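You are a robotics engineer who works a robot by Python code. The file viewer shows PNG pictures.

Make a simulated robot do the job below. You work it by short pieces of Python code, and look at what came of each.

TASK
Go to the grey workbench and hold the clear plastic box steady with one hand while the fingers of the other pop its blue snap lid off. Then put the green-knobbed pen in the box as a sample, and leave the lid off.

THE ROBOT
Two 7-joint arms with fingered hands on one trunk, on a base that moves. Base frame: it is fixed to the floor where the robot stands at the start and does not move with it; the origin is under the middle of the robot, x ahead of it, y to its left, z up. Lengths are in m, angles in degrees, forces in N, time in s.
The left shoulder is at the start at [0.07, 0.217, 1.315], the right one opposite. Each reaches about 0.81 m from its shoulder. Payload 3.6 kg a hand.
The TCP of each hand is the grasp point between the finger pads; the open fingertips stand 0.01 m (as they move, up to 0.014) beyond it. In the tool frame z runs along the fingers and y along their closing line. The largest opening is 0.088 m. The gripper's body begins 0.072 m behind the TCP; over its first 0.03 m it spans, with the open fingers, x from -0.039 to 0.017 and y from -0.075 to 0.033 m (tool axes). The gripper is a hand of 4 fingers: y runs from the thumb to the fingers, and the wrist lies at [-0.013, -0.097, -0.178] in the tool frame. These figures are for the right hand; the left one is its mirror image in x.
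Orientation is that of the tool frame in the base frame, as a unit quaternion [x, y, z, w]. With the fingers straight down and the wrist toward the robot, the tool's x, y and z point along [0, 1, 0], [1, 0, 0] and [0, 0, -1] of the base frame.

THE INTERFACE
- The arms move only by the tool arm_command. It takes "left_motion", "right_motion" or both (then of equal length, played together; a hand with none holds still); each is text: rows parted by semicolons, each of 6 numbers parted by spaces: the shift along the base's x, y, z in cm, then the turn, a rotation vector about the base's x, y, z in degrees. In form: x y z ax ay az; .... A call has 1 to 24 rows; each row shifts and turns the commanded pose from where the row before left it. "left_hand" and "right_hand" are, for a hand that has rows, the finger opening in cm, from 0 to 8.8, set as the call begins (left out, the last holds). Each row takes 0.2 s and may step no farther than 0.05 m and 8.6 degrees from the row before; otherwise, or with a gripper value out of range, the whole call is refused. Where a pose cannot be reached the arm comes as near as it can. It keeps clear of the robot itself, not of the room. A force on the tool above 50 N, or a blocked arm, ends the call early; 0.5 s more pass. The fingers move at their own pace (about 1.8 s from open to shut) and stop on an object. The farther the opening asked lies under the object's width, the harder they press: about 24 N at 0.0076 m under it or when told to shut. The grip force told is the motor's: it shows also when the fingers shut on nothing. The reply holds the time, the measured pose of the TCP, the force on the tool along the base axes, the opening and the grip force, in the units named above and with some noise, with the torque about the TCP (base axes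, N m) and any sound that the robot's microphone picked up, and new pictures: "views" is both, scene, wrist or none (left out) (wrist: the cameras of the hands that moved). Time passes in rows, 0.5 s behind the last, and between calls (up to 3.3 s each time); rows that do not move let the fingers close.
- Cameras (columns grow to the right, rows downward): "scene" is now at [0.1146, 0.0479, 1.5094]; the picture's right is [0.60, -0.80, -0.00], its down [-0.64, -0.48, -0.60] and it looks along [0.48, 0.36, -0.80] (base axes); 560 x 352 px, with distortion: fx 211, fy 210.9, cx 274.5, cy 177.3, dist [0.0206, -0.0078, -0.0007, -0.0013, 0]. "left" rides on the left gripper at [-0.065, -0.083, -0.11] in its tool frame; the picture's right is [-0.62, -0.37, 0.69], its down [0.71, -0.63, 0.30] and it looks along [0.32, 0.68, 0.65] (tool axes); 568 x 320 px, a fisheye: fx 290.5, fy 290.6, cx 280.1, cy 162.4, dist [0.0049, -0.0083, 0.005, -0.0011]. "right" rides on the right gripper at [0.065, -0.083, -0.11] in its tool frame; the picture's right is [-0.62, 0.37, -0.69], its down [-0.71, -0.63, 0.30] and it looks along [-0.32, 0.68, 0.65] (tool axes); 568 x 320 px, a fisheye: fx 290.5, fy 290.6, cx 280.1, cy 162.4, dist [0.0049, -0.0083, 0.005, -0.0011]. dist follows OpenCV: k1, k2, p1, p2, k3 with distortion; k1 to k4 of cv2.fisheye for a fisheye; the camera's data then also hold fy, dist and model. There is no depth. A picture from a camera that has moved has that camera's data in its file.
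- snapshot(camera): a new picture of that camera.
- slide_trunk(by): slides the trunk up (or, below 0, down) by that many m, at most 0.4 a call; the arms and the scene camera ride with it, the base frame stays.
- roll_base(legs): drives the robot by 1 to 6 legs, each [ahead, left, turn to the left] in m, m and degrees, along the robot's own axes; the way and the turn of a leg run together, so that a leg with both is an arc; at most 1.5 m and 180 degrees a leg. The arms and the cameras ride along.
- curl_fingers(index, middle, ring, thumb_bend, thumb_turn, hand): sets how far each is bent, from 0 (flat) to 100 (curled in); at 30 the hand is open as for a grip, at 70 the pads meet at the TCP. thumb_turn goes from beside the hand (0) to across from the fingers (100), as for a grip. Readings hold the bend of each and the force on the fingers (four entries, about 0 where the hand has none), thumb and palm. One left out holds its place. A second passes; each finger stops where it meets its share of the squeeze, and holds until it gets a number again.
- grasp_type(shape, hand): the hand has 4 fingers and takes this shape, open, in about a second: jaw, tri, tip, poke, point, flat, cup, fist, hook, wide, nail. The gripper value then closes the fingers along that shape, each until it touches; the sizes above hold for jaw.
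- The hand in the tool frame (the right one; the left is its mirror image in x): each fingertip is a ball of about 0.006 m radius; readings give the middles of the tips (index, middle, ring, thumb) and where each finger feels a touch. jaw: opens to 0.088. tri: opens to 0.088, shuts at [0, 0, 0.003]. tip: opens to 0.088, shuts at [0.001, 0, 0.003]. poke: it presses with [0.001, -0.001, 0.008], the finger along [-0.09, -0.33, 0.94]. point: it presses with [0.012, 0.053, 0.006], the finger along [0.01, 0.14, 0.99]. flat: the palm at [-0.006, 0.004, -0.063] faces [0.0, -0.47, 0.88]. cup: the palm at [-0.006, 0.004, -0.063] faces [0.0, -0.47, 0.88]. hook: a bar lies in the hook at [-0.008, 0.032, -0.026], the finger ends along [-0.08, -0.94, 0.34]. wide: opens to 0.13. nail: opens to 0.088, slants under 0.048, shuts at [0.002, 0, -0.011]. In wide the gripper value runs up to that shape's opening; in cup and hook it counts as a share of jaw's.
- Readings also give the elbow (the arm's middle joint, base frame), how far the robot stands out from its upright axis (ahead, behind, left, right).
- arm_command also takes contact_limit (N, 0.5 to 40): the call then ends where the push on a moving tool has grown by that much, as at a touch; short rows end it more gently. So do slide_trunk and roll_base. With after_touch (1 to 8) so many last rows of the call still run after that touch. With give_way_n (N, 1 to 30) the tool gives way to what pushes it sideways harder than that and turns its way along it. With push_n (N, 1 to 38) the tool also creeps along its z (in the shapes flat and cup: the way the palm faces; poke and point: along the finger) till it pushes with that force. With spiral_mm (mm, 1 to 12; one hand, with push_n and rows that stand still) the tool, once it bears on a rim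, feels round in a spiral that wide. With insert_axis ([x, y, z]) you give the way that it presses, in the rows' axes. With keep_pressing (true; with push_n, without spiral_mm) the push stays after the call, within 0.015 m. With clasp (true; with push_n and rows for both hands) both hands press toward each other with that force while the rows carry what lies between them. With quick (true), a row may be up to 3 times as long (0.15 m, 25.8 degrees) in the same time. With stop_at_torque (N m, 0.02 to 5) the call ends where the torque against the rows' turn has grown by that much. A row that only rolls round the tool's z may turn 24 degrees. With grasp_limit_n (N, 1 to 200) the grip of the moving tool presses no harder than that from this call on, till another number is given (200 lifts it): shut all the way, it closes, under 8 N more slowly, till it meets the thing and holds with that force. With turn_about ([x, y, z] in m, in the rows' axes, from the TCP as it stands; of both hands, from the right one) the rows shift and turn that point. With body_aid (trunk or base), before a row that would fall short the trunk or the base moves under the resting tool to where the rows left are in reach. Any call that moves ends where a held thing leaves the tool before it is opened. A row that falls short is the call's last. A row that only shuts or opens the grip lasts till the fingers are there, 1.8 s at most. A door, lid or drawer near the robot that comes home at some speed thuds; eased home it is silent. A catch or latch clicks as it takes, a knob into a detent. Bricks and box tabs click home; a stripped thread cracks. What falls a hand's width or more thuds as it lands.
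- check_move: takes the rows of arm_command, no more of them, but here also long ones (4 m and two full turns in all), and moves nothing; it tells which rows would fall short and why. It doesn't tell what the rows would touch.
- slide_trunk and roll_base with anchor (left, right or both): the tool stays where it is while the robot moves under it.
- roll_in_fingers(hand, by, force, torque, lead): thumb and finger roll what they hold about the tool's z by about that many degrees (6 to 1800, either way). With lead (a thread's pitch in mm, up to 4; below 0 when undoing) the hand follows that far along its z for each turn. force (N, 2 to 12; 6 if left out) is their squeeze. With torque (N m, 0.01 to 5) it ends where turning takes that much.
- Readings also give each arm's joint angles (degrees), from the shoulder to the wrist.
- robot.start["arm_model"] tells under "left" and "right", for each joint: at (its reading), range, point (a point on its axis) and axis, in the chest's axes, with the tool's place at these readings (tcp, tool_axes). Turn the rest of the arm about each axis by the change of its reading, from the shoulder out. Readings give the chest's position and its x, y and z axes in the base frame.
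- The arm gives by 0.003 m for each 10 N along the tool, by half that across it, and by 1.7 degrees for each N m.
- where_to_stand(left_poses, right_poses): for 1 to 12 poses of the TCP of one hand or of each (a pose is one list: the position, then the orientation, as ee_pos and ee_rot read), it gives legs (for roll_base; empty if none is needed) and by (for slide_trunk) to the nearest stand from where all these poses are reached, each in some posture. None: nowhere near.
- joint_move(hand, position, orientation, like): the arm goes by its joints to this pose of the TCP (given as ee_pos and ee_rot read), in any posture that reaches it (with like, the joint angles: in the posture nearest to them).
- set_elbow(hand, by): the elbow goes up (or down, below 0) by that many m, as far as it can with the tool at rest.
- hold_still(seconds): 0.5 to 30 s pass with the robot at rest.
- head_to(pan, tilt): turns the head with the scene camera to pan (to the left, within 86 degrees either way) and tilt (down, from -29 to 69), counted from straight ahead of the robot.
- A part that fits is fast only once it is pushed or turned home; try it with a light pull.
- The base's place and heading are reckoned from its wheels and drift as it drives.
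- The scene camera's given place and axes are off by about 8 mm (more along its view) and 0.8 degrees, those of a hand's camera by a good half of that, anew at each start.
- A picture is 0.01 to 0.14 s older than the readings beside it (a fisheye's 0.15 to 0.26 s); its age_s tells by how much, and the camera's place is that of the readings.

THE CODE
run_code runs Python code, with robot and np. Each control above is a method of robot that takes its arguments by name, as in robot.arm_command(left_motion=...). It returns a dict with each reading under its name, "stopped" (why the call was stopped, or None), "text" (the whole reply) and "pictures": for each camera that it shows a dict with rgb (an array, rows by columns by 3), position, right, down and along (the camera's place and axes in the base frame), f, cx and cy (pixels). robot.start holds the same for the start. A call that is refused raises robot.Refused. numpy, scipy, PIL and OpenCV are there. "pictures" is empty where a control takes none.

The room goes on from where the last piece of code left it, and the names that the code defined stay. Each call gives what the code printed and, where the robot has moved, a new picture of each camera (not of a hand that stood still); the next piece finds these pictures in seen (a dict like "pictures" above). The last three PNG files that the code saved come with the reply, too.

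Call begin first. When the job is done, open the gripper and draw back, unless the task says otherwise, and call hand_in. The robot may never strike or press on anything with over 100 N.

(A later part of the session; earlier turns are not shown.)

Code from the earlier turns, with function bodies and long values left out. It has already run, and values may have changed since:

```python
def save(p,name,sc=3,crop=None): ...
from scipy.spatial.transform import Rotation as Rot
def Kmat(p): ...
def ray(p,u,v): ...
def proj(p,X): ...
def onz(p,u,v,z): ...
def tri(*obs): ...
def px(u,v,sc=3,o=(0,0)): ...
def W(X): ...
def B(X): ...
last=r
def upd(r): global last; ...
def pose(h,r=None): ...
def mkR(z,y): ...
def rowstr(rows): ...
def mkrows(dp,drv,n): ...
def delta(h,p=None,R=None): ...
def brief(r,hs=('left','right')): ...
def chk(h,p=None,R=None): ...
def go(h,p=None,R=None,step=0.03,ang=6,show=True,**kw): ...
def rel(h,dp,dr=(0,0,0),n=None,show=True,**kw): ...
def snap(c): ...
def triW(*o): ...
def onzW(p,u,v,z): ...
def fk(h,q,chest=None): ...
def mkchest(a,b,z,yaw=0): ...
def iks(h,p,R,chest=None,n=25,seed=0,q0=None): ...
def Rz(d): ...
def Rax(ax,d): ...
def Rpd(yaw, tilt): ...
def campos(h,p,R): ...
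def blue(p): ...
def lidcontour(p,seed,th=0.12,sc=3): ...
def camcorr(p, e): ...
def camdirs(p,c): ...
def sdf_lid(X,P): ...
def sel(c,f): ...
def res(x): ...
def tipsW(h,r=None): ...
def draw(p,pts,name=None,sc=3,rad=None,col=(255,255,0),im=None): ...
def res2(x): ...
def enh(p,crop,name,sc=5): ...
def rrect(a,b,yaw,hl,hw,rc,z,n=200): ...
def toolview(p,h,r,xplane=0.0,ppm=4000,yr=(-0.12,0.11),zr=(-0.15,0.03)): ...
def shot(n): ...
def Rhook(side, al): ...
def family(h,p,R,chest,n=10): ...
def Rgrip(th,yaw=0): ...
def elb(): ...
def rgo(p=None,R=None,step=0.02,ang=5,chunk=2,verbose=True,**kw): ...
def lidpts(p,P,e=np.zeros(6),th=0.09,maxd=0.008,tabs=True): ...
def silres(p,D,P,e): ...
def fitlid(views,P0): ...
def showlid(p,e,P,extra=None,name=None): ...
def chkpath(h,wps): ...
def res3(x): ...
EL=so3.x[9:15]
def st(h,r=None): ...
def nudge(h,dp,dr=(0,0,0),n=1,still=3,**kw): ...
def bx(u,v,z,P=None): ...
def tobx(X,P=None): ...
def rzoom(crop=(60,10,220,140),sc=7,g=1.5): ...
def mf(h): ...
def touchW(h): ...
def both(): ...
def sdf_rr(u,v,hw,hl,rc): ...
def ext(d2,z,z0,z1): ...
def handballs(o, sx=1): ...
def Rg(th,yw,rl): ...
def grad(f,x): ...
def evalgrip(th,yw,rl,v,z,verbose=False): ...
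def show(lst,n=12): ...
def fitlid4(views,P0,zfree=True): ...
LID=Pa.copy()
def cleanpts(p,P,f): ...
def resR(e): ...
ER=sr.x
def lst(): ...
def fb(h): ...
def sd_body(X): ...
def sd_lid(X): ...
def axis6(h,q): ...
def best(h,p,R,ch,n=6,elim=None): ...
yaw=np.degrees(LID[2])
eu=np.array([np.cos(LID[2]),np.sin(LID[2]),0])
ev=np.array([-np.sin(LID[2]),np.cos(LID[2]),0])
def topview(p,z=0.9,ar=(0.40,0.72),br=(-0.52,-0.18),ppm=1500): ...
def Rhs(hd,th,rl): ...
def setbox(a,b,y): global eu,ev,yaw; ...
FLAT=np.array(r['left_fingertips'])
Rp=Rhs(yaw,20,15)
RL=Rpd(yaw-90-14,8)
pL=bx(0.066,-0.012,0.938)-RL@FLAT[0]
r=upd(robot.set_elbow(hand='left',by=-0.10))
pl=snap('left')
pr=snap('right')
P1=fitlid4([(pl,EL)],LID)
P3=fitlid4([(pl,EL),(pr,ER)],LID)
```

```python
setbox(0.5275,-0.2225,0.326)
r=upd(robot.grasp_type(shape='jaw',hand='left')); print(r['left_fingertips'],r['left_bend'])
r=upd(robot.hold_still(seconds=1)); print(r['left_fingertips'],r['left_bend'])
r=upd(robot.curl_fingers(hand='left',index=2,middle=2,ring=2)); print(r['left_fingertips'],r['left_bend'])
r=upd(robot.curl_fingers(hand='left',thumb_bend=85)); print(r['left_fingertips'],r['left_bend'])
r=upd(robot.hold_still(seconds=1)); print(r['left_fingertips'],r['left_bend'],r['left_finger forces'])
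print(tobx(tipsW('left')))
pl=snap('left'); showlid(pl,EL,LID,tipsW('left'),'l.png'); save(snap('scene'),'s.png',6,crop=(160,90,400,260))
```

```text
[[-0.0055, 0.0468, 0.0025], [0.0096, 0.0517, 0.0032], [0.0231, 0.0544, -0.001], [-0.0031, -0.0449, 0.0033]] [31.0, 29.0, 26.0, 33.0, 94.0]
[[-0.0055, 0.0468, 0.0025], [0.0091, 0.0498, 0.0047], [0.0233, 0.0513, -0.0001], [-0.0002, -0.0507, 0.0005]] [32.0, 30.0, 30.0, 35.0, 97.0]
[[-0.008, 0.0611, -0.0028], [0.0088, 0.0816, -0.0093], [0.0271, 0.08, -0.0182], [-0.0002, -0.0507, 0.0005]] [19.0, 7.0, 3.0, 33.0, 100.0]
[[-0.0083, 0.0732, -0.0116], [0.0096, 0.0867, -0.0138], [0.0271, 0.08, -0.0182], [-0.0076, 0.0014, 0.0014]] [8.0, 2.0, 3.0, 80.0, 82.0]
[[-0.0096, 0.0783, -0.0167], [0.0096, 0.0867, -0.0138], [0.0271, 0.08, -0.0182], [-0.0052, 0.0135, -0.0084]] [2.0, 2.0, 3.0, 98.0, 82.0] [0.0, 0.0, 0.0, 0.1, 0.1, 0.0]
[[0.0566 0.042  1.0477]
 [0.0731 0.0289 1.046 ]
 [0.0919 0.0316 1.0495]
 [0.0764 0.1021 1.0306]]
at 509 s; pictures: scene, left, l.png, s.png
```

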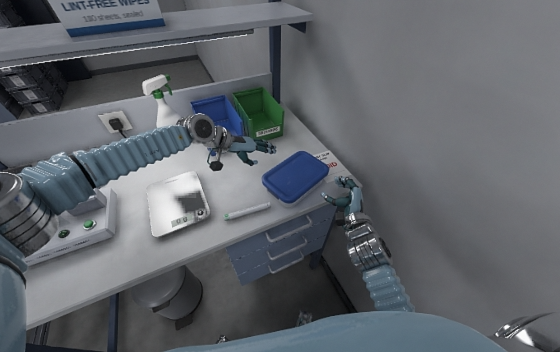

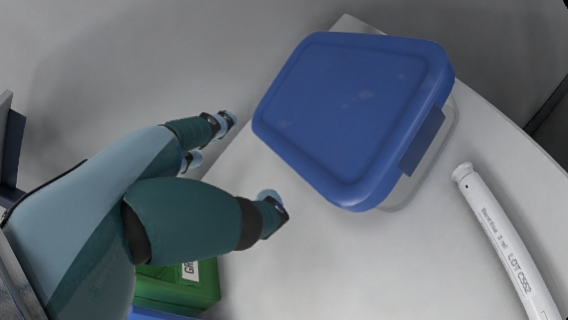

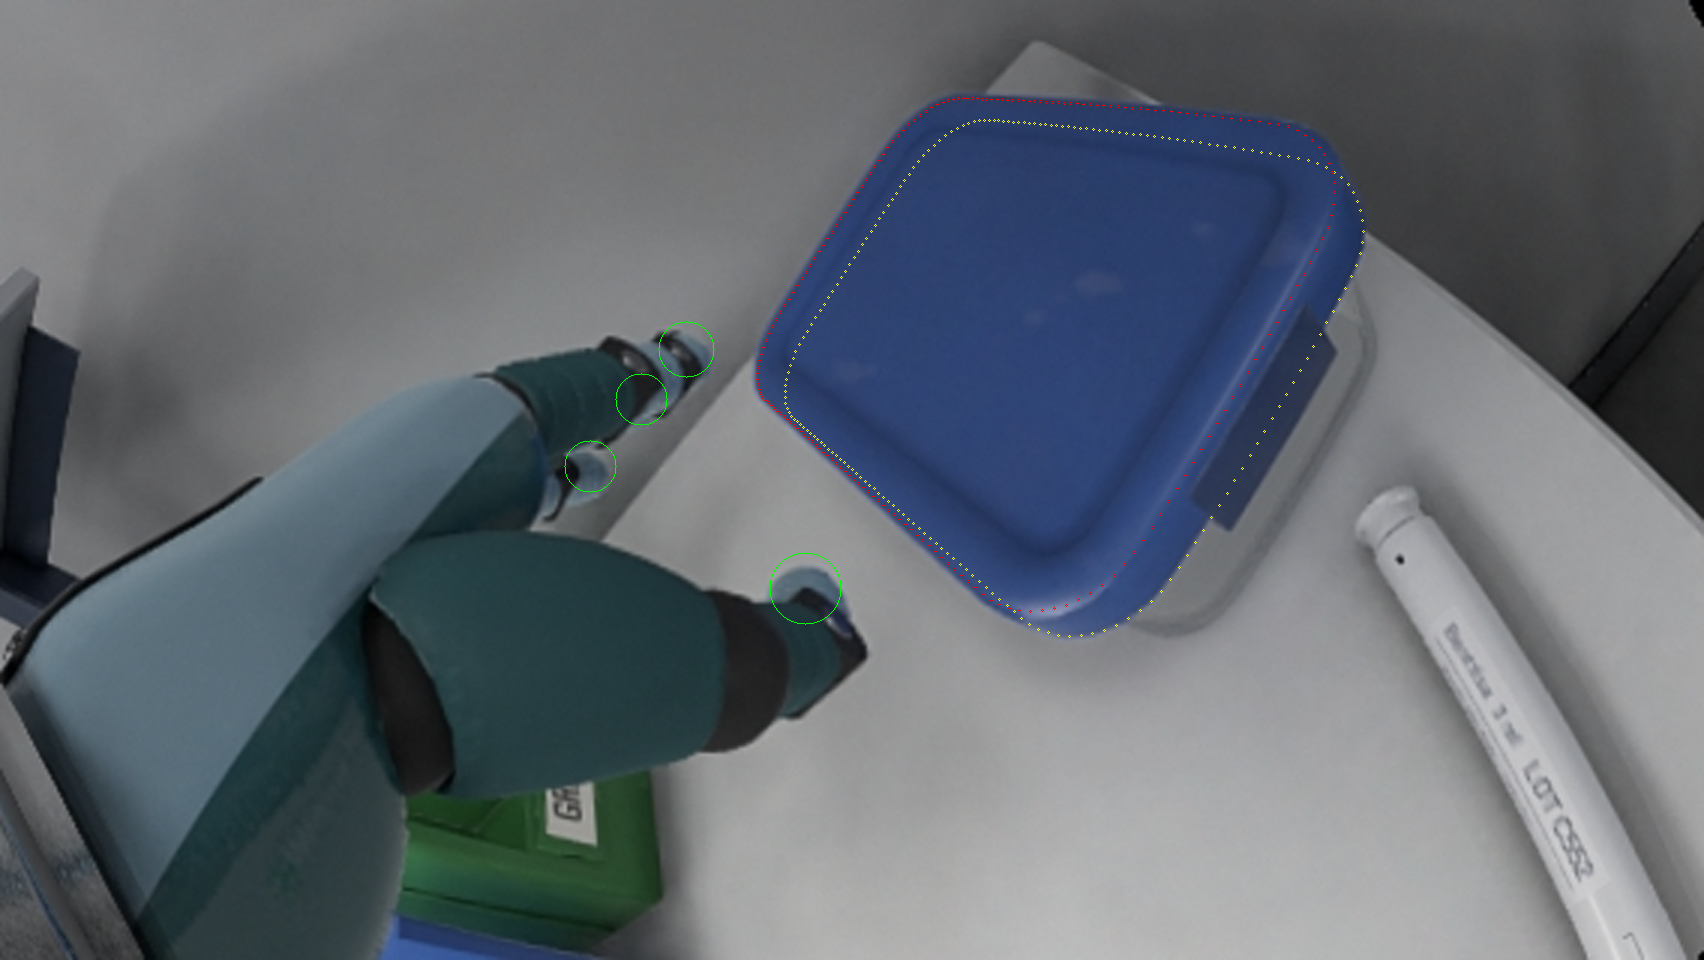

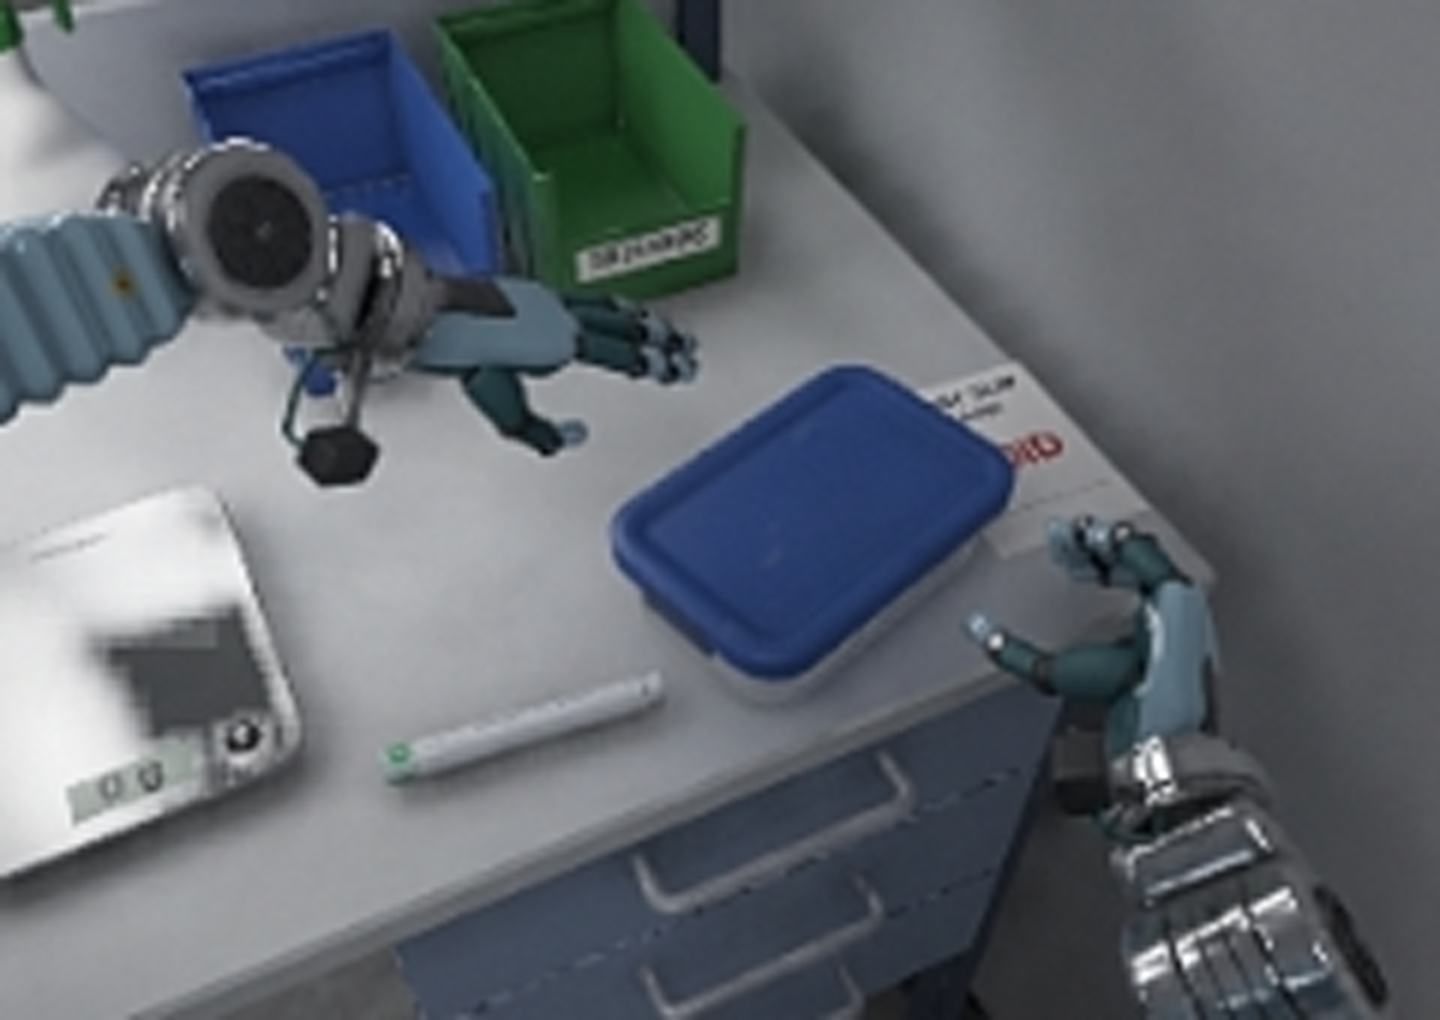

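```python
r=rel('left',[0,0.0,0.03],n=2,show=False)
r=upd(robot.slide_trunk(by=-0.05)); print(W(r['chest position']),r['stopped'],elb())
TI=np.array(last['left_fingertips'][0]); print(TI)
def Rback(psi,roll,t): return Rz(yaw-90-psi)@Rax([1,0,0],-roll)@Rpd(0,t)
RL=Rback(18,10,4); print(RL.round(2))
VH=-0.012
pL=bx(0.0655,VH,0.935)-RL@TI
print('tips',tobx(pL+np.array(last['left_fingertips'])@RL.T),'wrist',pL+RL@[0.013,-0.097,-0.178],'cam',campos('left',pL,RL))
chkpath('left',[(pL+0.02*eu+[0,0,0.08],RL),(pL+0.02*eu,RL),(pL,RL)])
```

```text
[-0.0009  0.08    1.2176] None [-0.111  -0.1508  0.9654]
[-0.0097  0.0796 -0.0193]
[[ 0.98  0.02 -0.17]
 [ 0.01 -1.   -0.07]
 [-0.17  0.07 -0.98]]
tips [[ 0.0655 -0.012   0.935 ]
 [ 0.0804 -0.0247  0.9267]
 [ 0.0996 -0.0236  0.9276]
 [ 0.0885  0.0523  0.9158]] wrist [ 0.6389 -0.0251  1.0748] cam [ 0.5507 -0.0449  1.0225]
left hand would fall short: row 1, 2, 3 (row 1: the arm is stretched; short by 0.005 m and 1.0 degrees; the last pose is in reach with the trunk moved by -0.05 m; with body_aid the robot looks for a place from which the rows are in reach)
left fingertips at the last pose, as now bent (base frame): [[0.615, 0.141, 0.934], [0.634, 0.144, 0.926], [0.645, 0.161, 0.926], [0.579, 0.198, 0.914]]
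at 511 s; pictures: scene, right, left
```

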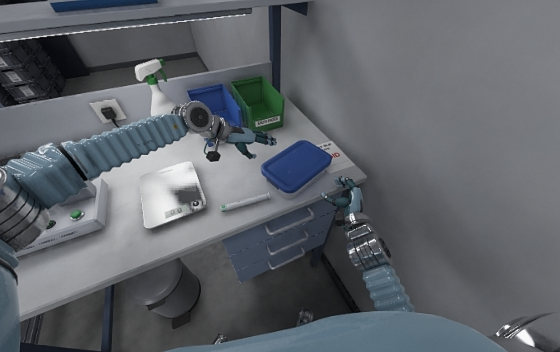

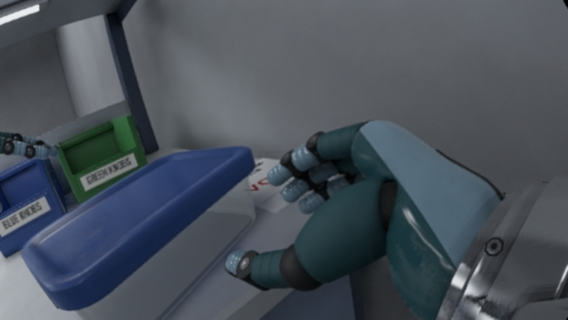

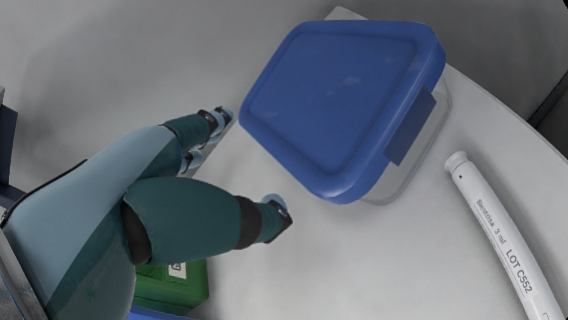

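```python
r=upd(robot.roll_base(legs=[[0.045,0.010,-3]],anchor='both')); brief(r); print(W(r['chest position']))
r=upd(robot.hold_still(seconds=0.5))
pl=snap('left'); pr=snap('right')
P1=fitlid4([(pl,EL)],LID); P2=fitlid4([(pr,ER)],LID)
chkpath('left',[(pL+0.02*eu+[0,0,0.08],RL),(pL+0.02*eu,RL),(pL,RL)])
showlid(pl,EL,P1,None,'l.png')
```

```text
left p [ 0.5706 -0.0889  1.0002] z [ 0.01 -0.14 -0.99] y [ 0.08 -0.99  0.14] F [ 0.7  0.6 -0.2] open 0.0553 grip 0.1 ff [0.0, 0.0, 0.1, 0.0, 0.1, 0.0]
    q [91.5, 38.0, -100.7, 92.4, -73.7, 37.0, 158.1] elb [0.446 0.327 1.219] bend [2.0, 2.0, 3.0, 94.0, 82.0]
right p [ 0.4002 -0.2653  0.9605] z [ 0.92  0.22 -0.33] y [ 0.31 -0.92  0.26] F [-1.1  0.6  0.5] open 0.0459 grip 0.0 ff [0.0, 0.0, 0.0, 0.1, 0.0, 0.0]
    q [-39.2, 7.0, 0.8, 133.8, -32.4, -13.6, 104.4] elb [-0.109 -0.138  0.983] bend [49.0, 50.0, 49.0, 49.0, 100.0]
   > stops so far: 1
[0.0452 0.076  1.2179]
lid [ 0.5267 -0.2234  0.3238  0.0018] rms mm 0.3335480574363922 121
lid [ 0.5285 -0.2236  0.3522  0.0034] rms mm 1.1104011277801062 133
every row is in reach
left fingertips at the last pose, as now bent (base frame): [[0.612, 0.141, 0.934], [0.632, 0.144, 0.927], [0.644, 0.161, 0.927], [0.578, 0.2, 0.915]]
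at 514 s; pictures: scene, l.png
```

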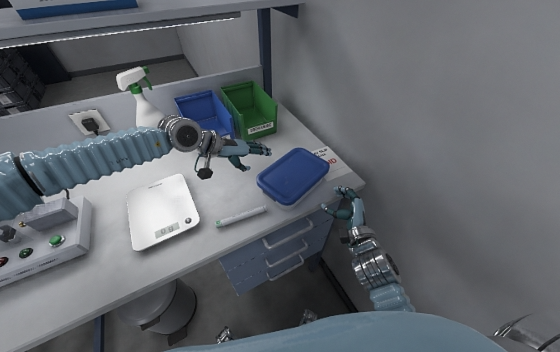

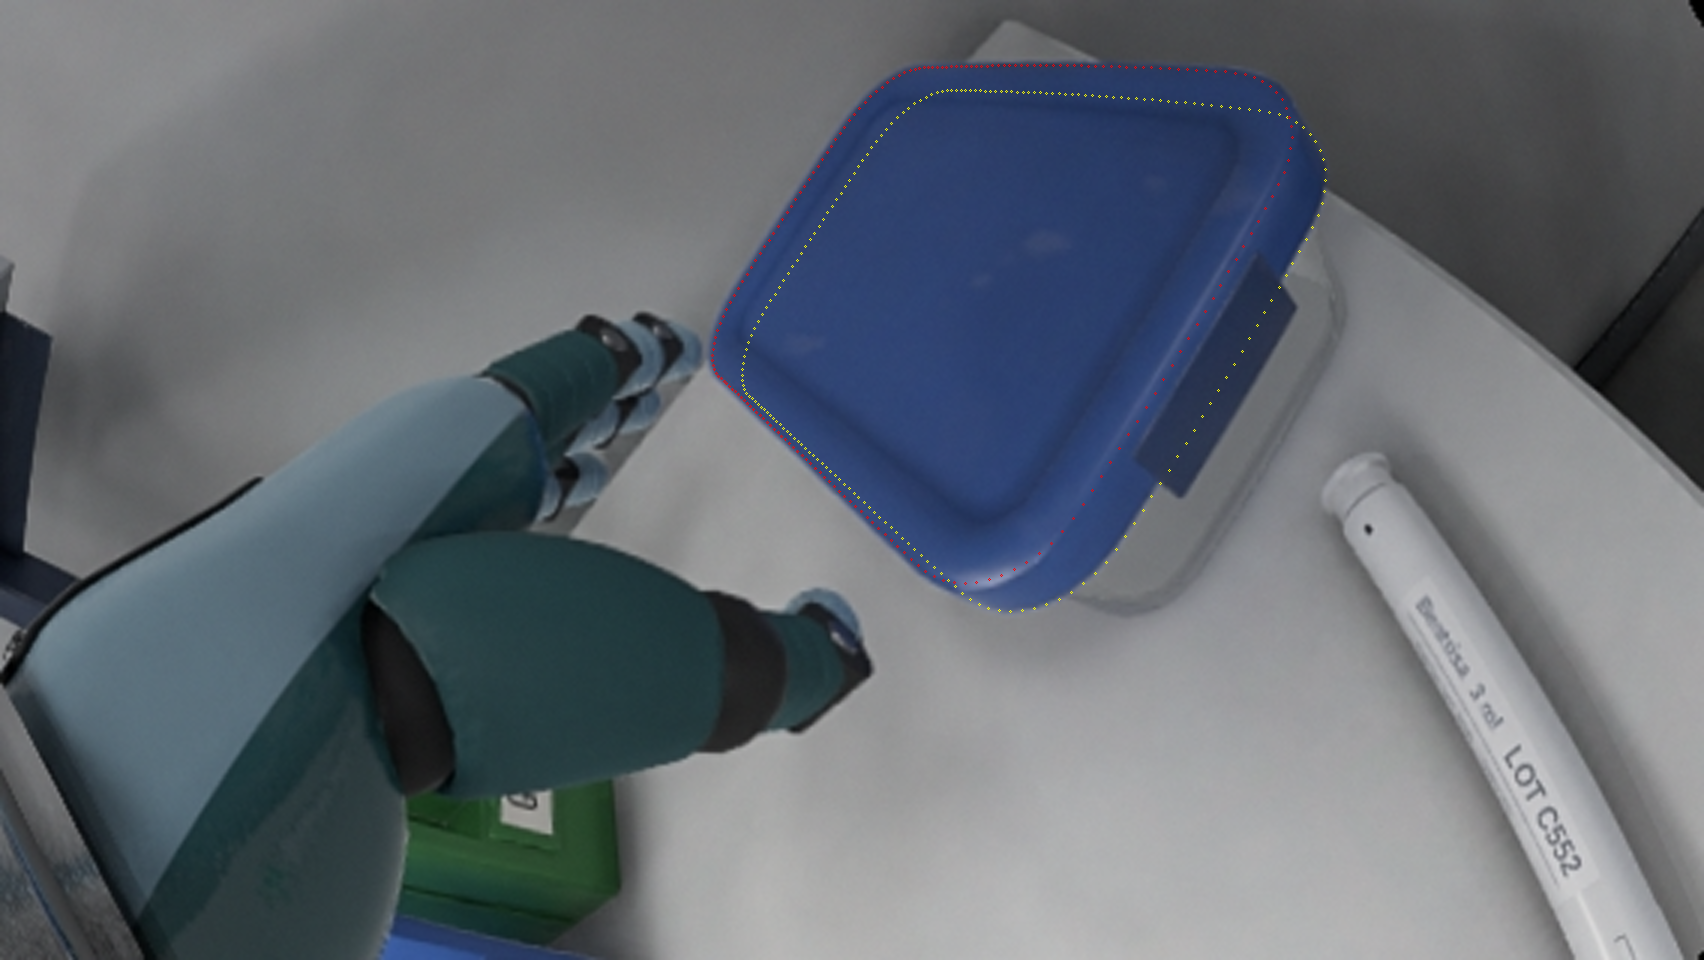

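```python
setbox(0.5267,-0.2234,0.325)
TI=np.array(last['left_fingertips'][0])
pL=bx(0.0655,VH,0.935)-RL@TI
r=go('left',pL+0.02*eu+[0,0,0.08],RL)
r=go('left',pL+0.02*eu+[0,0,0.015],RL,step=0.015)
r=go('left',pL+0.02*eu,RL,step=0.005,contact_limit=3)
print(tobx(tipsW('left')))
TR=np.array(last['right_fingertips']); print(TR)
Rp=Rhs(yaw-4,20,12)
pR=bx(-0.0655,VH,0.925)-Rp@TR[3]; print('right tips',tobx(pR+TR@Rp.T))
r=rgo(pR-0.05*eu+[0,0,0.005],Rp,step=0.015)
r=rgo(pR-0.025*eu,Rp,step=0.01,contact_limit=3)
print(tobx(tipsW('right')))
pl=snap('left'); pr=snap('right')
showlid(pl,EL,LID,tipsW('left'),'l.png'); showlid(pr,ER,LID,tipsW('right'),'r.png')
```

```text
left p [ 0.6158 -0.1297  0.9899] z [-0.17 -0.07 -0.98] y [ 0.02 -1.    0.07] F [-0.3  0.6  0.8] open 0.0557 grip 0.1 ff [0.1, 0.1, 0.0, 0.0, 0.1, 0.0]
    q [84.9, 18.3, -92.6, 56.6, -57.8, 56.2, 138.8] elb [0.456 0.232 1.193] bend [2.0, 2.0, 3.0, 94.0, 84.0]
   > left joints allow a turn about the tool's z of: [20.0, -20.0]
   > stops so far: 1
left p [ 0.6165 -0.1281  0.9271] z [-0.17 -0.07 -0.98] y [ 0.02 -1.    0.06] F [ 0.6 -0.6  0.1] open 0.0564 grip 0.2 ff [0.0, 0.1, 0.0, 0.0, 0.0, 0.0]
    q [78.4, 15.8, -92.9, 51.6, -58.0, 52.8, 132.8] elb [0.452 0.221 1.158] bend [2.0, 2.0, 3.0, 90.0, 83.0]
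   > left joints allow a turn about the tool's z of: [20.0, -20.0]
   > stops so far: 1
left p [ 0.6145 -0.1293  0.9097] z [-0.17 -0.08 -0.98] y [ 0.02 -1.    0.08] F [-0.9  0.  -0.9] open 0.0547 grip 0.0 ff [0.1, 0.0, 0.0, 0.0, 0.1, 0.0]
    q [76.3, 15.1, -92.5, 49.9, -57.8, 51.5, 130.6] elb [0.447 0.222 1.151] bend [2.0, 2.0, 3.0, 97.0, 82.0]
   > left joints allow a turn about the tool's z of: [20.0, -20.0]
   > stops so far: 1
[[ 0.0839 -0.0114  0.935 ]
 [ 0.099  -0.024   0.9284]
 [ 0.1194 -0.0232  0.9297]
 [ 0.1077  0.053   0.9163]]
[[ 0.0053  0.029   0.0031]
 [-0.0087  0.0286  0.0026]
 [-0.0228  0.03   -0.0006]
 [ 0.0007 -0.0303  0.0028]]
right tips [[-0.0676 -0.0691  0.9415]
 [-0.073  -0.0711  0.9287]
 [-0.0811 -0.0744  0.9171]
 [-0.0655 -0.012   0.925 ]]
elbow b: [-0.143, -0.149]
right p [ 0.4251 -0.3007  0.9363] z [ 0.93  0.17 -0.33] y [ 0.25 -0.95  0.21] F [-0.6 -0.2 -0.9] open 0.0459 grip 0.2 ff [0.0, 0.0, 0.1, 0.1, 0.0, 0.0]
    q [-31.0, 6.5, 2.7, 125.5, -29.5, -15.6, 105.2] elb [-0.076 -0.149  0.968] bend [49.0, 50.0, 49.0, 49.0, 100.0]
   > right joints allow a turn about the tool's z of: [70.0, -290.0]
   > stops so far: 1
elbow b: [-0.145, -0.14]
right p [ 0.4496 -0.2923  0.9322] z [ 0.93  0.17 -0.33] y [ 0.25 -0.95  0.21] F [-0.3 -0.1  0.6] open 0.0459 grip 0.0 ff [0.0, 0.0, 0.1, 0.0, 0.0, 0.0]
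    q [-26.4, 4.1, 0.5, 122.0, -31.2, -16.5, 103.6] elb [-0.055 -0.14   0.958] bend [49.0, 50.0, 49.0, 49.0, 100.0]
   > right joints allow a turn about the tool's z of: [50.0, -290.0]
   > stops so far: 1
[[-0.0922 -0.0685  0.9421]
 [-0.0976 -0.0705  0.9293]
 [-0.1056 -0.0738  0.9176]
 [-0.0902 -0.0114  0.9256]]
at 522 s; pictures: scene, right, left, l.png, r.png
```

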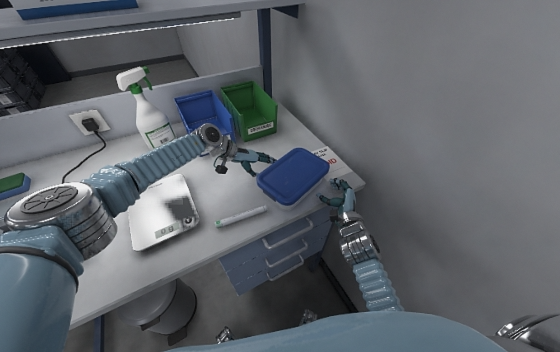

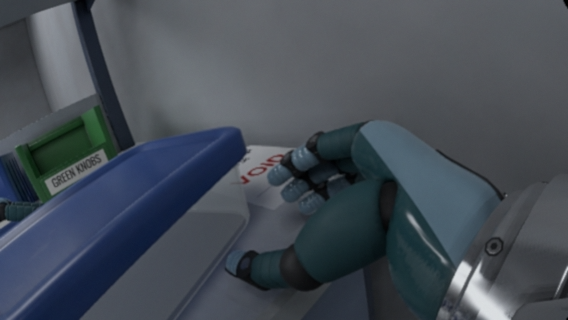

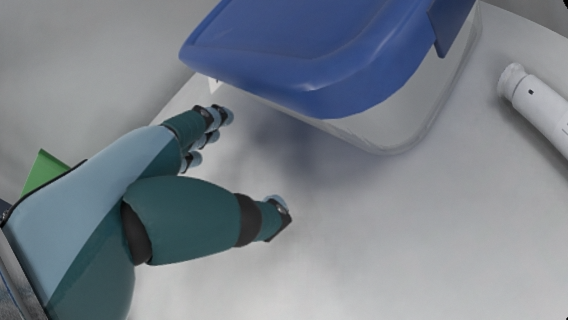

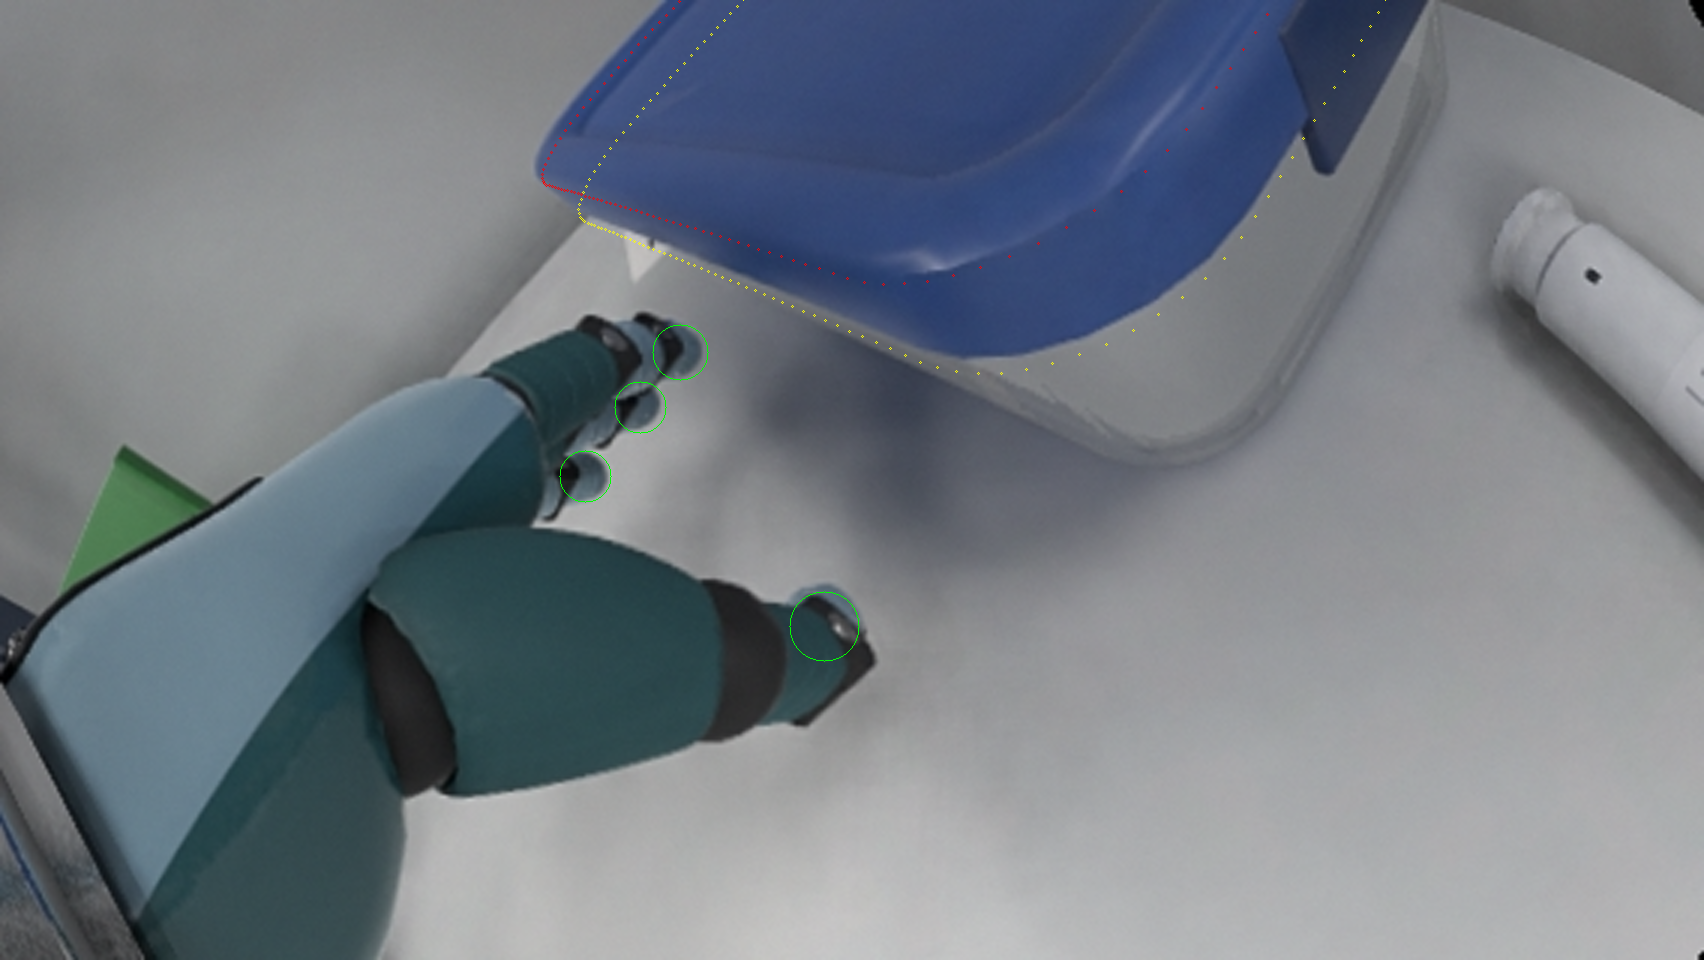

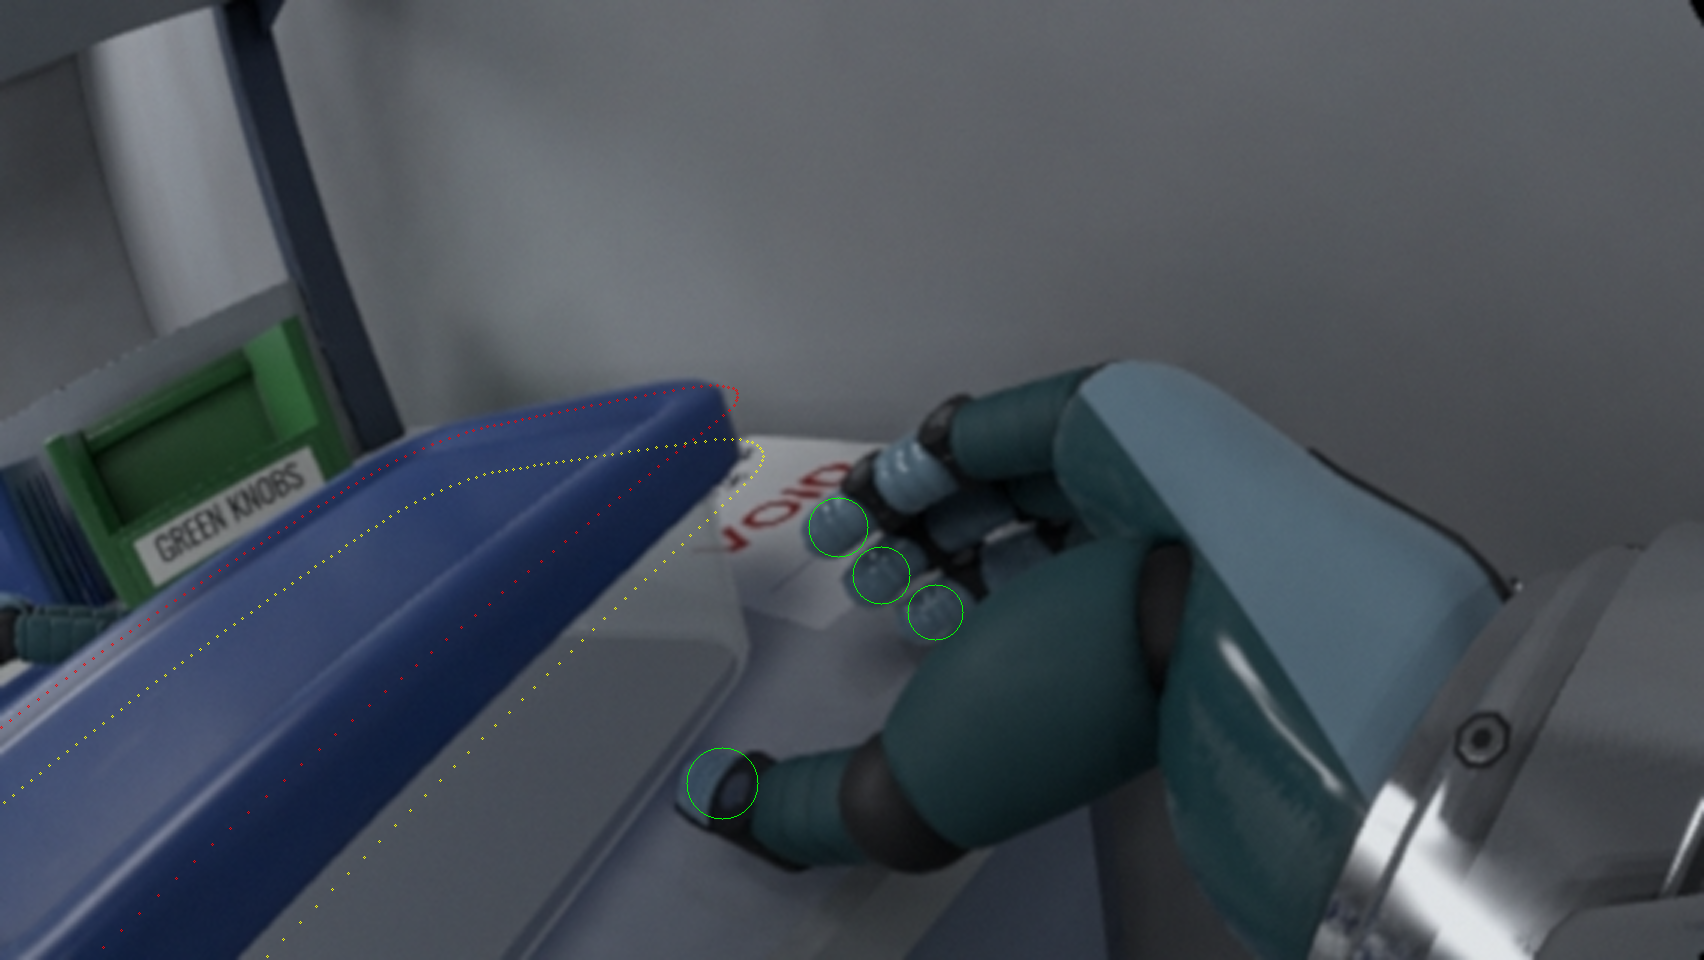

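```python
def nudge2(L=(0,0,0),R=(0,0,0),Lr=(0,0,0),Rr=(0,0,0),Lc=None,Rc=None,n=1,still=3,**kw):
    """shifts and turns in BOX axes (u,v,z); turns about point Lc/Rc (bench frame)"""
    M=np.stack([eu,ev,[0,0,1]],1); rows={}
    for h,d,dr,c in (('left',L,Lr,Lc),('right',R,Rr,Rc)):
        d=M@np.array(d,float); dr=M@np.array(dr,float); p=pose(h)[0]
        if c is not None: d=d+Rot.from_rotvec(dr,degrees=True).apply(p-c)-(p-c)
        rows[h+'_motion']=rowstr(mkrows(d,dr,n)+[[0]*6]*still)
    r=upd(robot.arm_command(**rows,**kw)); rep(); return r
def sounds(r=None):
    r=r or last
    return [l for l in r['text'].split('\n') if not l.startswith(('left_','right_','clock','trunk travel','robot x','stands out','chest','head pan','stops so far','left joints','right joints'))]
def rep():
    tl=tobx(tipsW('left')); tr=tobx(tipsW('right'))
    print('L',fb('left'),last['left_finger forces'],'idx',(tl[0]*1000).round(1),'| R',fb('right'),last['right_finger forces'],'th',(tr[3]*1000).round(1),'idx',(tr[0]*1000).round(1),sounds())
r=nudge2(L=(-0.012,0.008,0),R=(0.017,0.008,0),n=5)
for i in range(6):
    r=nudge2(L=(-0.002,0,0),R=(0.0025,0,0))
    if abs(fb('right')[0])>2.5: break
print(touchW('left')); print(touchW('right'))
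```

```text
L [-0.3  0.   0.3] [0.0, 0.0, 0.0, 0.0, 0.1, 0.0] idx [ 73.1  -2.7 934.4] | R [-0.2 -0.3  0.6] [0.1, 0.0, 0.1, 0.0, 0.1, 0.0] th [-73.   -2.3 925.3] idx [-75.1 -59.4 941.8] []
L [-0.4  0.1 -0.3] [0.0, 0.0, 0.0, 0.1, 0.1, 0.1] idx [ 71.   -3.2 935.3] | R [-0.  -0.3  0.1] [0.1, 0.0, 0.0, 0.1, 0.1, 0.0] th [-71.5  -3.1 925.3] idx [-73.6 -60.3 941.8] []
L [0.2 0.1 0.2] [0.0, 0.0, 0.1, 0.0, 0.1, 0.0] idx [ 67.8  -2.7 935.2] | R [ 0.2 -0.1 -0.2] [0.0, 0.0, 0.0, 0.2, 0.0, 0.0] th [-67.7  -4.1 924.8] idx [-69.8 -61.2 941.3] []
L [ 1.9  0.1 -0.2] [2.1, 0.1, 0.0, 0.0, 0.0, 0.1] idx [ 64.5  -3.3 937.5] | R [-2.  -0.2  0.2] [0.0, 0.1, 0.1, 0.1, 2.3, 0.1] th [-68.   -4.6 924.5] idx [-68.7 -61.2 941.2] []
L [ 4.3  0.1 -0.2] [5.4, 0.1, 0.1, 0.1, 0.0, 0.0] idx [ 65.9   0.1 933.8] | R [-4.6 -0.2 -0.1] [0.1, 0.1, 0.0, 0.1, 5.0, 0.1] th [-65.8  -4.3 924.8] idx [-66.4 -60.8 941.5] []
[(array([ 0.0612, -0.0038,  0.9342]), array([-0.0047, -0.0038,  0.0004])), None, None, None]
[None, None, None, (array([-0.0582, -0.0013,  0.9248]), array([0.0075, 0.003 , 0.    ]))]
at 528 s; pictures: scene, right, left
```

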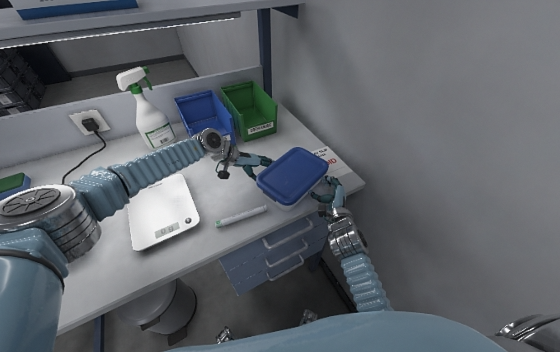

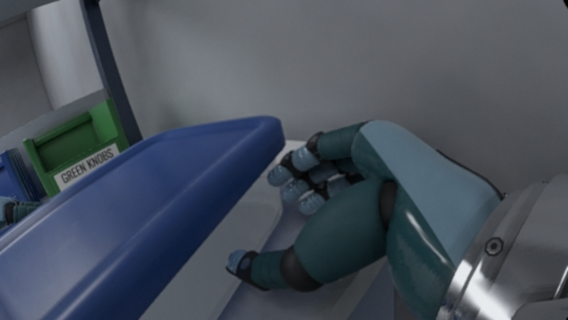

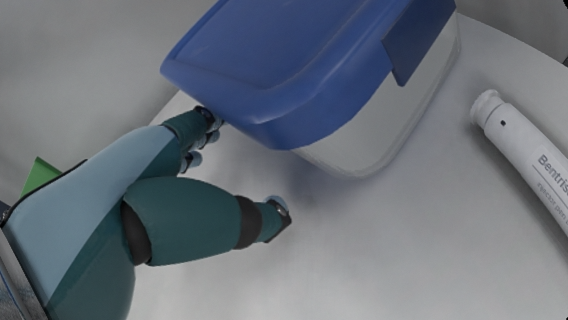

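```python
def thumb(): return tipsW('right')[3]
for i in range(8):
    rz=-0.6 if last['right_finger forces'][0]>0.8 else 0
    r=nudge2(L=(-0.002,0,0),R=(0.0012,0,0),Rr=(0,0,rz),Rc=thumb())
    if abs(fb('right')[0])>18 or abs(fb('right')[1])>4 or r['stopped']: break
print(touchW('left')); print(touchW('right')); print(last['left_bend'],last['right_bend'],last['left_ft_torque'],last['right_ft_torque'])
```

```text
L [ 5.9 -0.3 -0.3] [6.1, 0.0, 0.0, 0.0, 0.1, 0.0] idx [ 66.3  -3.5 936.9] | R [-5.9  0.6  0.5] [0.1, 0.0, 0.0, 0.0, 6.5, 0.1] th [-65.9  -4.3 924.7] idx [-66.8 -60.8 941.3] []
L [ 6.7  1.3 -0.4] [7.7, 0.0, 0.1, 0.1, 0.0, 0.0] idx [ 67.6  -6.9 942.2] | R [-6.9 -1.1  0.1] [3.8, 0.0, 0.1, 0.1, 3.5, 0.0] th [-64.5  -5.7 923.1] idx [-64.9 -61.9 939.2] []
L [9.3 0.7 0.2] [8.8, 0.0, 0.1, 0.0, 0.1, 0.1] idx [ 66.2  -6.4 940. ] | R [-9.3 -0.6  0.6] [4.5, 0.0, 0.0, 0.0, 4.3, 0.1] th [-63.8  -6.1 922.5] idx [-65.2 -63.3 939.9] []
L [ 9.9  1.9 -0.1] [10.3, 0.1, 0.1, 0.1, 0.1, 0.0] idx [ 67.5  -6.6 939.1] | R [-10.4  -2.   -0.4] [5.4, 0.1, 0.0, 0.0, 4.9, 0.0] th [-62.6  -6.5 922.4] idx [-66.9 -64.  939. ] []
L [11.1  0.3  0.7] [10.2, 0.1, 0.0, 0.0, 0.1, 0.0] idx [ 69.2  -5.  934.5] | R [-11.   -0.5   0. ] [4.1, 0.1, 0.0, 0.0, 6.1, 0.0] th [-61.1  -5.3 923.8] idx [-65.4 -60.4 938.8] []
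L [10.2  1.8  0.2] [10.3, 0.0, 0.0, 0.0, 0.0, 0.0] idx [ 67.5 -10.5 942.8] | R [-10.5  -2.   -1.4] [6.4, 0.0, 0.0, 0.0, 4.0, 0.1] th [-60.3  -4.3 923.5] idx [-66.6 -61.7 939.6] []
L [10.8  0.9  0.9] [11.8, 0.0, 0.0, 0.0, 0.0, 0.0] idx [ 67.2  -2.9 934. ] | R [-10.2  -0.8   0.3] [0.0, 0.1, 0.0, 0.1, 11.4, 0.0] th [-61.8  -8.7 922. ] idx [-64.7 -62.2 940.2] ['heard: pop']
L [12.4  1.6  0.3] [12.8, 0.0, 0.0, 0.0, 0.0, 0.1] idx [ 69.2 -10.3 945.9] | R [-12.3  -1.5   0.5] [4.6, 0.1, 0.0, 0.1, 7.5, 0.1] th [-57.3  -4.7 923.3] idx [-62.1 -65.3 939.9] ['heard: snap']
[(array([ 0.0666, -0.0136,  0.9461]), array([-0.0026, -0.0033,  0.0002])), None, None, None]
[(array([-0.0555, -0.0676,  0.9421]), array([ 0.0066, -0.0023,  0.0022])), None, None, (array([-0.0489, -0.0011,  0.9232]), array([ 0.0084,  0.0036, -0.0001]))]
[0.0, 1.0, 3.0, 93.0, 83.0] [46.0, 49.0, 49.0, 47.0, 99.0] [-0.39, 0.19, 0.98] [-0.04, -0.01, 0.06]
at 539 s; pictures: scene, right, left
```

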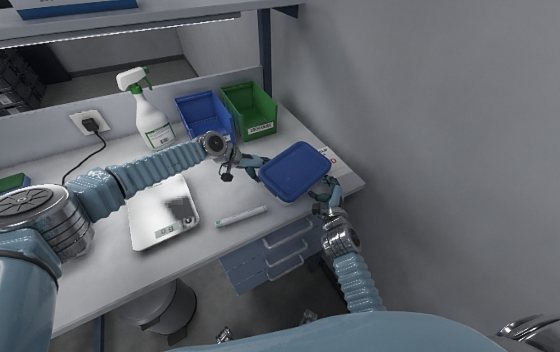

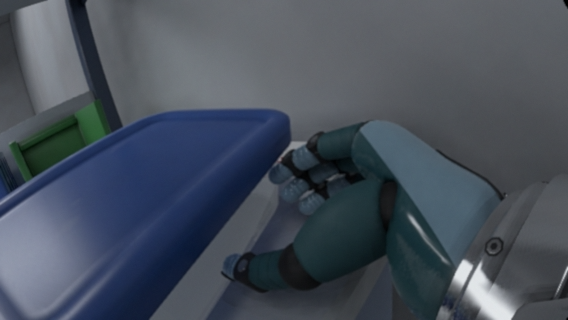

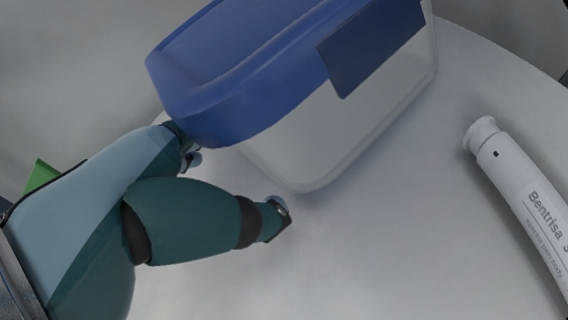

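```python
for i in range(3):
    r=upd(robot.hold_still(seconds=0.5)); rep(); print(last['left_fingertips'][0],last['left_bend'],pose('left')[0])
print(last['text'])
pl=snap('left'); pr=snap('right'); ps=snap('scene')
showlid(pl,EL,LID,tipsW('left'),'l.png'); showlid(pr,ER,LID,tipsW('right'),'r.png'); save(ps,'s.png',9,crop=(205,115,365,235))
```

```text
L [11.6  0.6  0.6] [12.8, 0.1, 0.0, 0.0, 0.0, 0.0] idx [ 70.3  -9.7 942.7] | R [-11.5  -0.4  -0.6] [1.6, 0.0, 0.0, 0.0, 10.2, 0.1] th [-57.6  -3.7 922.4] idx [-62.5 -61.  939. ] []
[0.0024, 0.0825, -0.0233] [0.0, 2.0, 3.0, 93.0, 83.0] [ 0.5848 -0.1304  0.9132]
L [11.4 -0.6  1.4] [12.7, 0.0, 0.0, 0.0, 0.0, 0.0] idx [ 70.  -5. 935.] | R [-11.6   0.8  -2. ] [0.0, 0.1, 0.0, 0.0, 11.4, 0.0] th [-59.7  -6.3 921.3] idx [-60.8 -60.2 938.6] []
[0.002, 0.076, -0.017] [5.0, 1.0, 3.0, 93.0, 83.0] [ 0.5852 -0.1319  0.9121]
L [10.8 -0.1  0.8] [11.8, 0.1, 0.1, 0.1, 0.0, 0.0] idx [ 69.1 -12.8 942.9] | R [-10.8   0.6  -2.3] [2.2, 0.0, 0.0, 0.1, 8.9, 0.0] th [-58.1  -7.2 923.5] idx [-64.1 -63.5 937.5] []
[0.002, 0.0838, -0.0248] [0.0, 1.0, 3.0, 93.0, 83.0] [ 0.5846 -0.1325  0.9121]
clock: 540.9
left_ee_pos: [0.5635, 0.2043, 0.9121]
left_ee_rot: [0.946, 0.307, -0.073, 0.067]
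left_wrist_force: [7.2, 7.8, 0.3]
left_mean force: [6.82, 8.33, 0.79]
left_ft_torque: [-0.3, 0.17, 0.89]
left_opening: 0.0616
left_grip_force: 6.0
left_shape: fingers
left_bend: [0.0, 1.0, 3.0, 93.0, 83.0]
left_finger forces: [11.8, 0.1, 0.1, 0.1, 0.0, 0.0]
left_fingertips: [[0.002, 0.0838, -0.0248], [0.0122, 0.0872, -0.0143], [0.0283, 0.0799, -0.0189], [-0.0042, 0.0097, -0.0046]]
left_touch: [[-0.002, 0.0885, -0.0248], -, -, -]
left_joint angles: [77.8, 20.5, -95.9, 63.5, -61.1, 44.6, 140.9]
left_elbow: [0.2476, 0.4474, 1.1578]
right_ee_pos: [0.5509, 0.0251, 0.9293]
right_ee_rot: [0.734, 0.364, 0.557, -0.135]
right_wrist_force: [-6.3, -7.9, -3.5]
right_mean force: [-7.26, -8.04, -2.28]
right_ft_torque: [-0.1, -0.03, 0.16]
right_opening: 0.0464
right_grip_force: 0.0
right_shape: jaw
right_bend: [48.0, 49.0, 49.0, 50.0, 99.0]
right_finger forces: [2.2, 0.0, 0.0, 0.1, 8.9, 0.0]
right_fingertips: [[0.0031, 0.0299, 0.0024], [-0.0087, 0.0286, 0.0026], [-0.0228, 0.03, -0.0006], [0.001, -0.0284, 0.0023]]
right_touch: [[0.0075, 0.0317, 0.0107], -, -, [0.0038, -0.032, 0.0091]]
right_joint angles: [-21.7, -0.8, -3.8, 118.4, -44.3, -20.6, 110.2]
right_elbow: [0.0458, -0.113, 0.9482]
trunk travel left (down, up): [-0.708, 0.232]
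robot x, y, heading: [-0.0034, 0.0921, 14.8]
stands out: [0.642, 0.326, 0.372, 0.372]
chest position: [-0.0019, 0.0891, 1.2178]
chest axes: [[0.9681, 0.2506, -0.0001], [-0.2506, 0.9681, 0.0001], [0.0001, -0.0001, 1.0]]
head pan, tilt: [-9.9, 47.9]
stops so far: 1
at 541 s; pictures: scene, right, l.png, r.png, s.png
```

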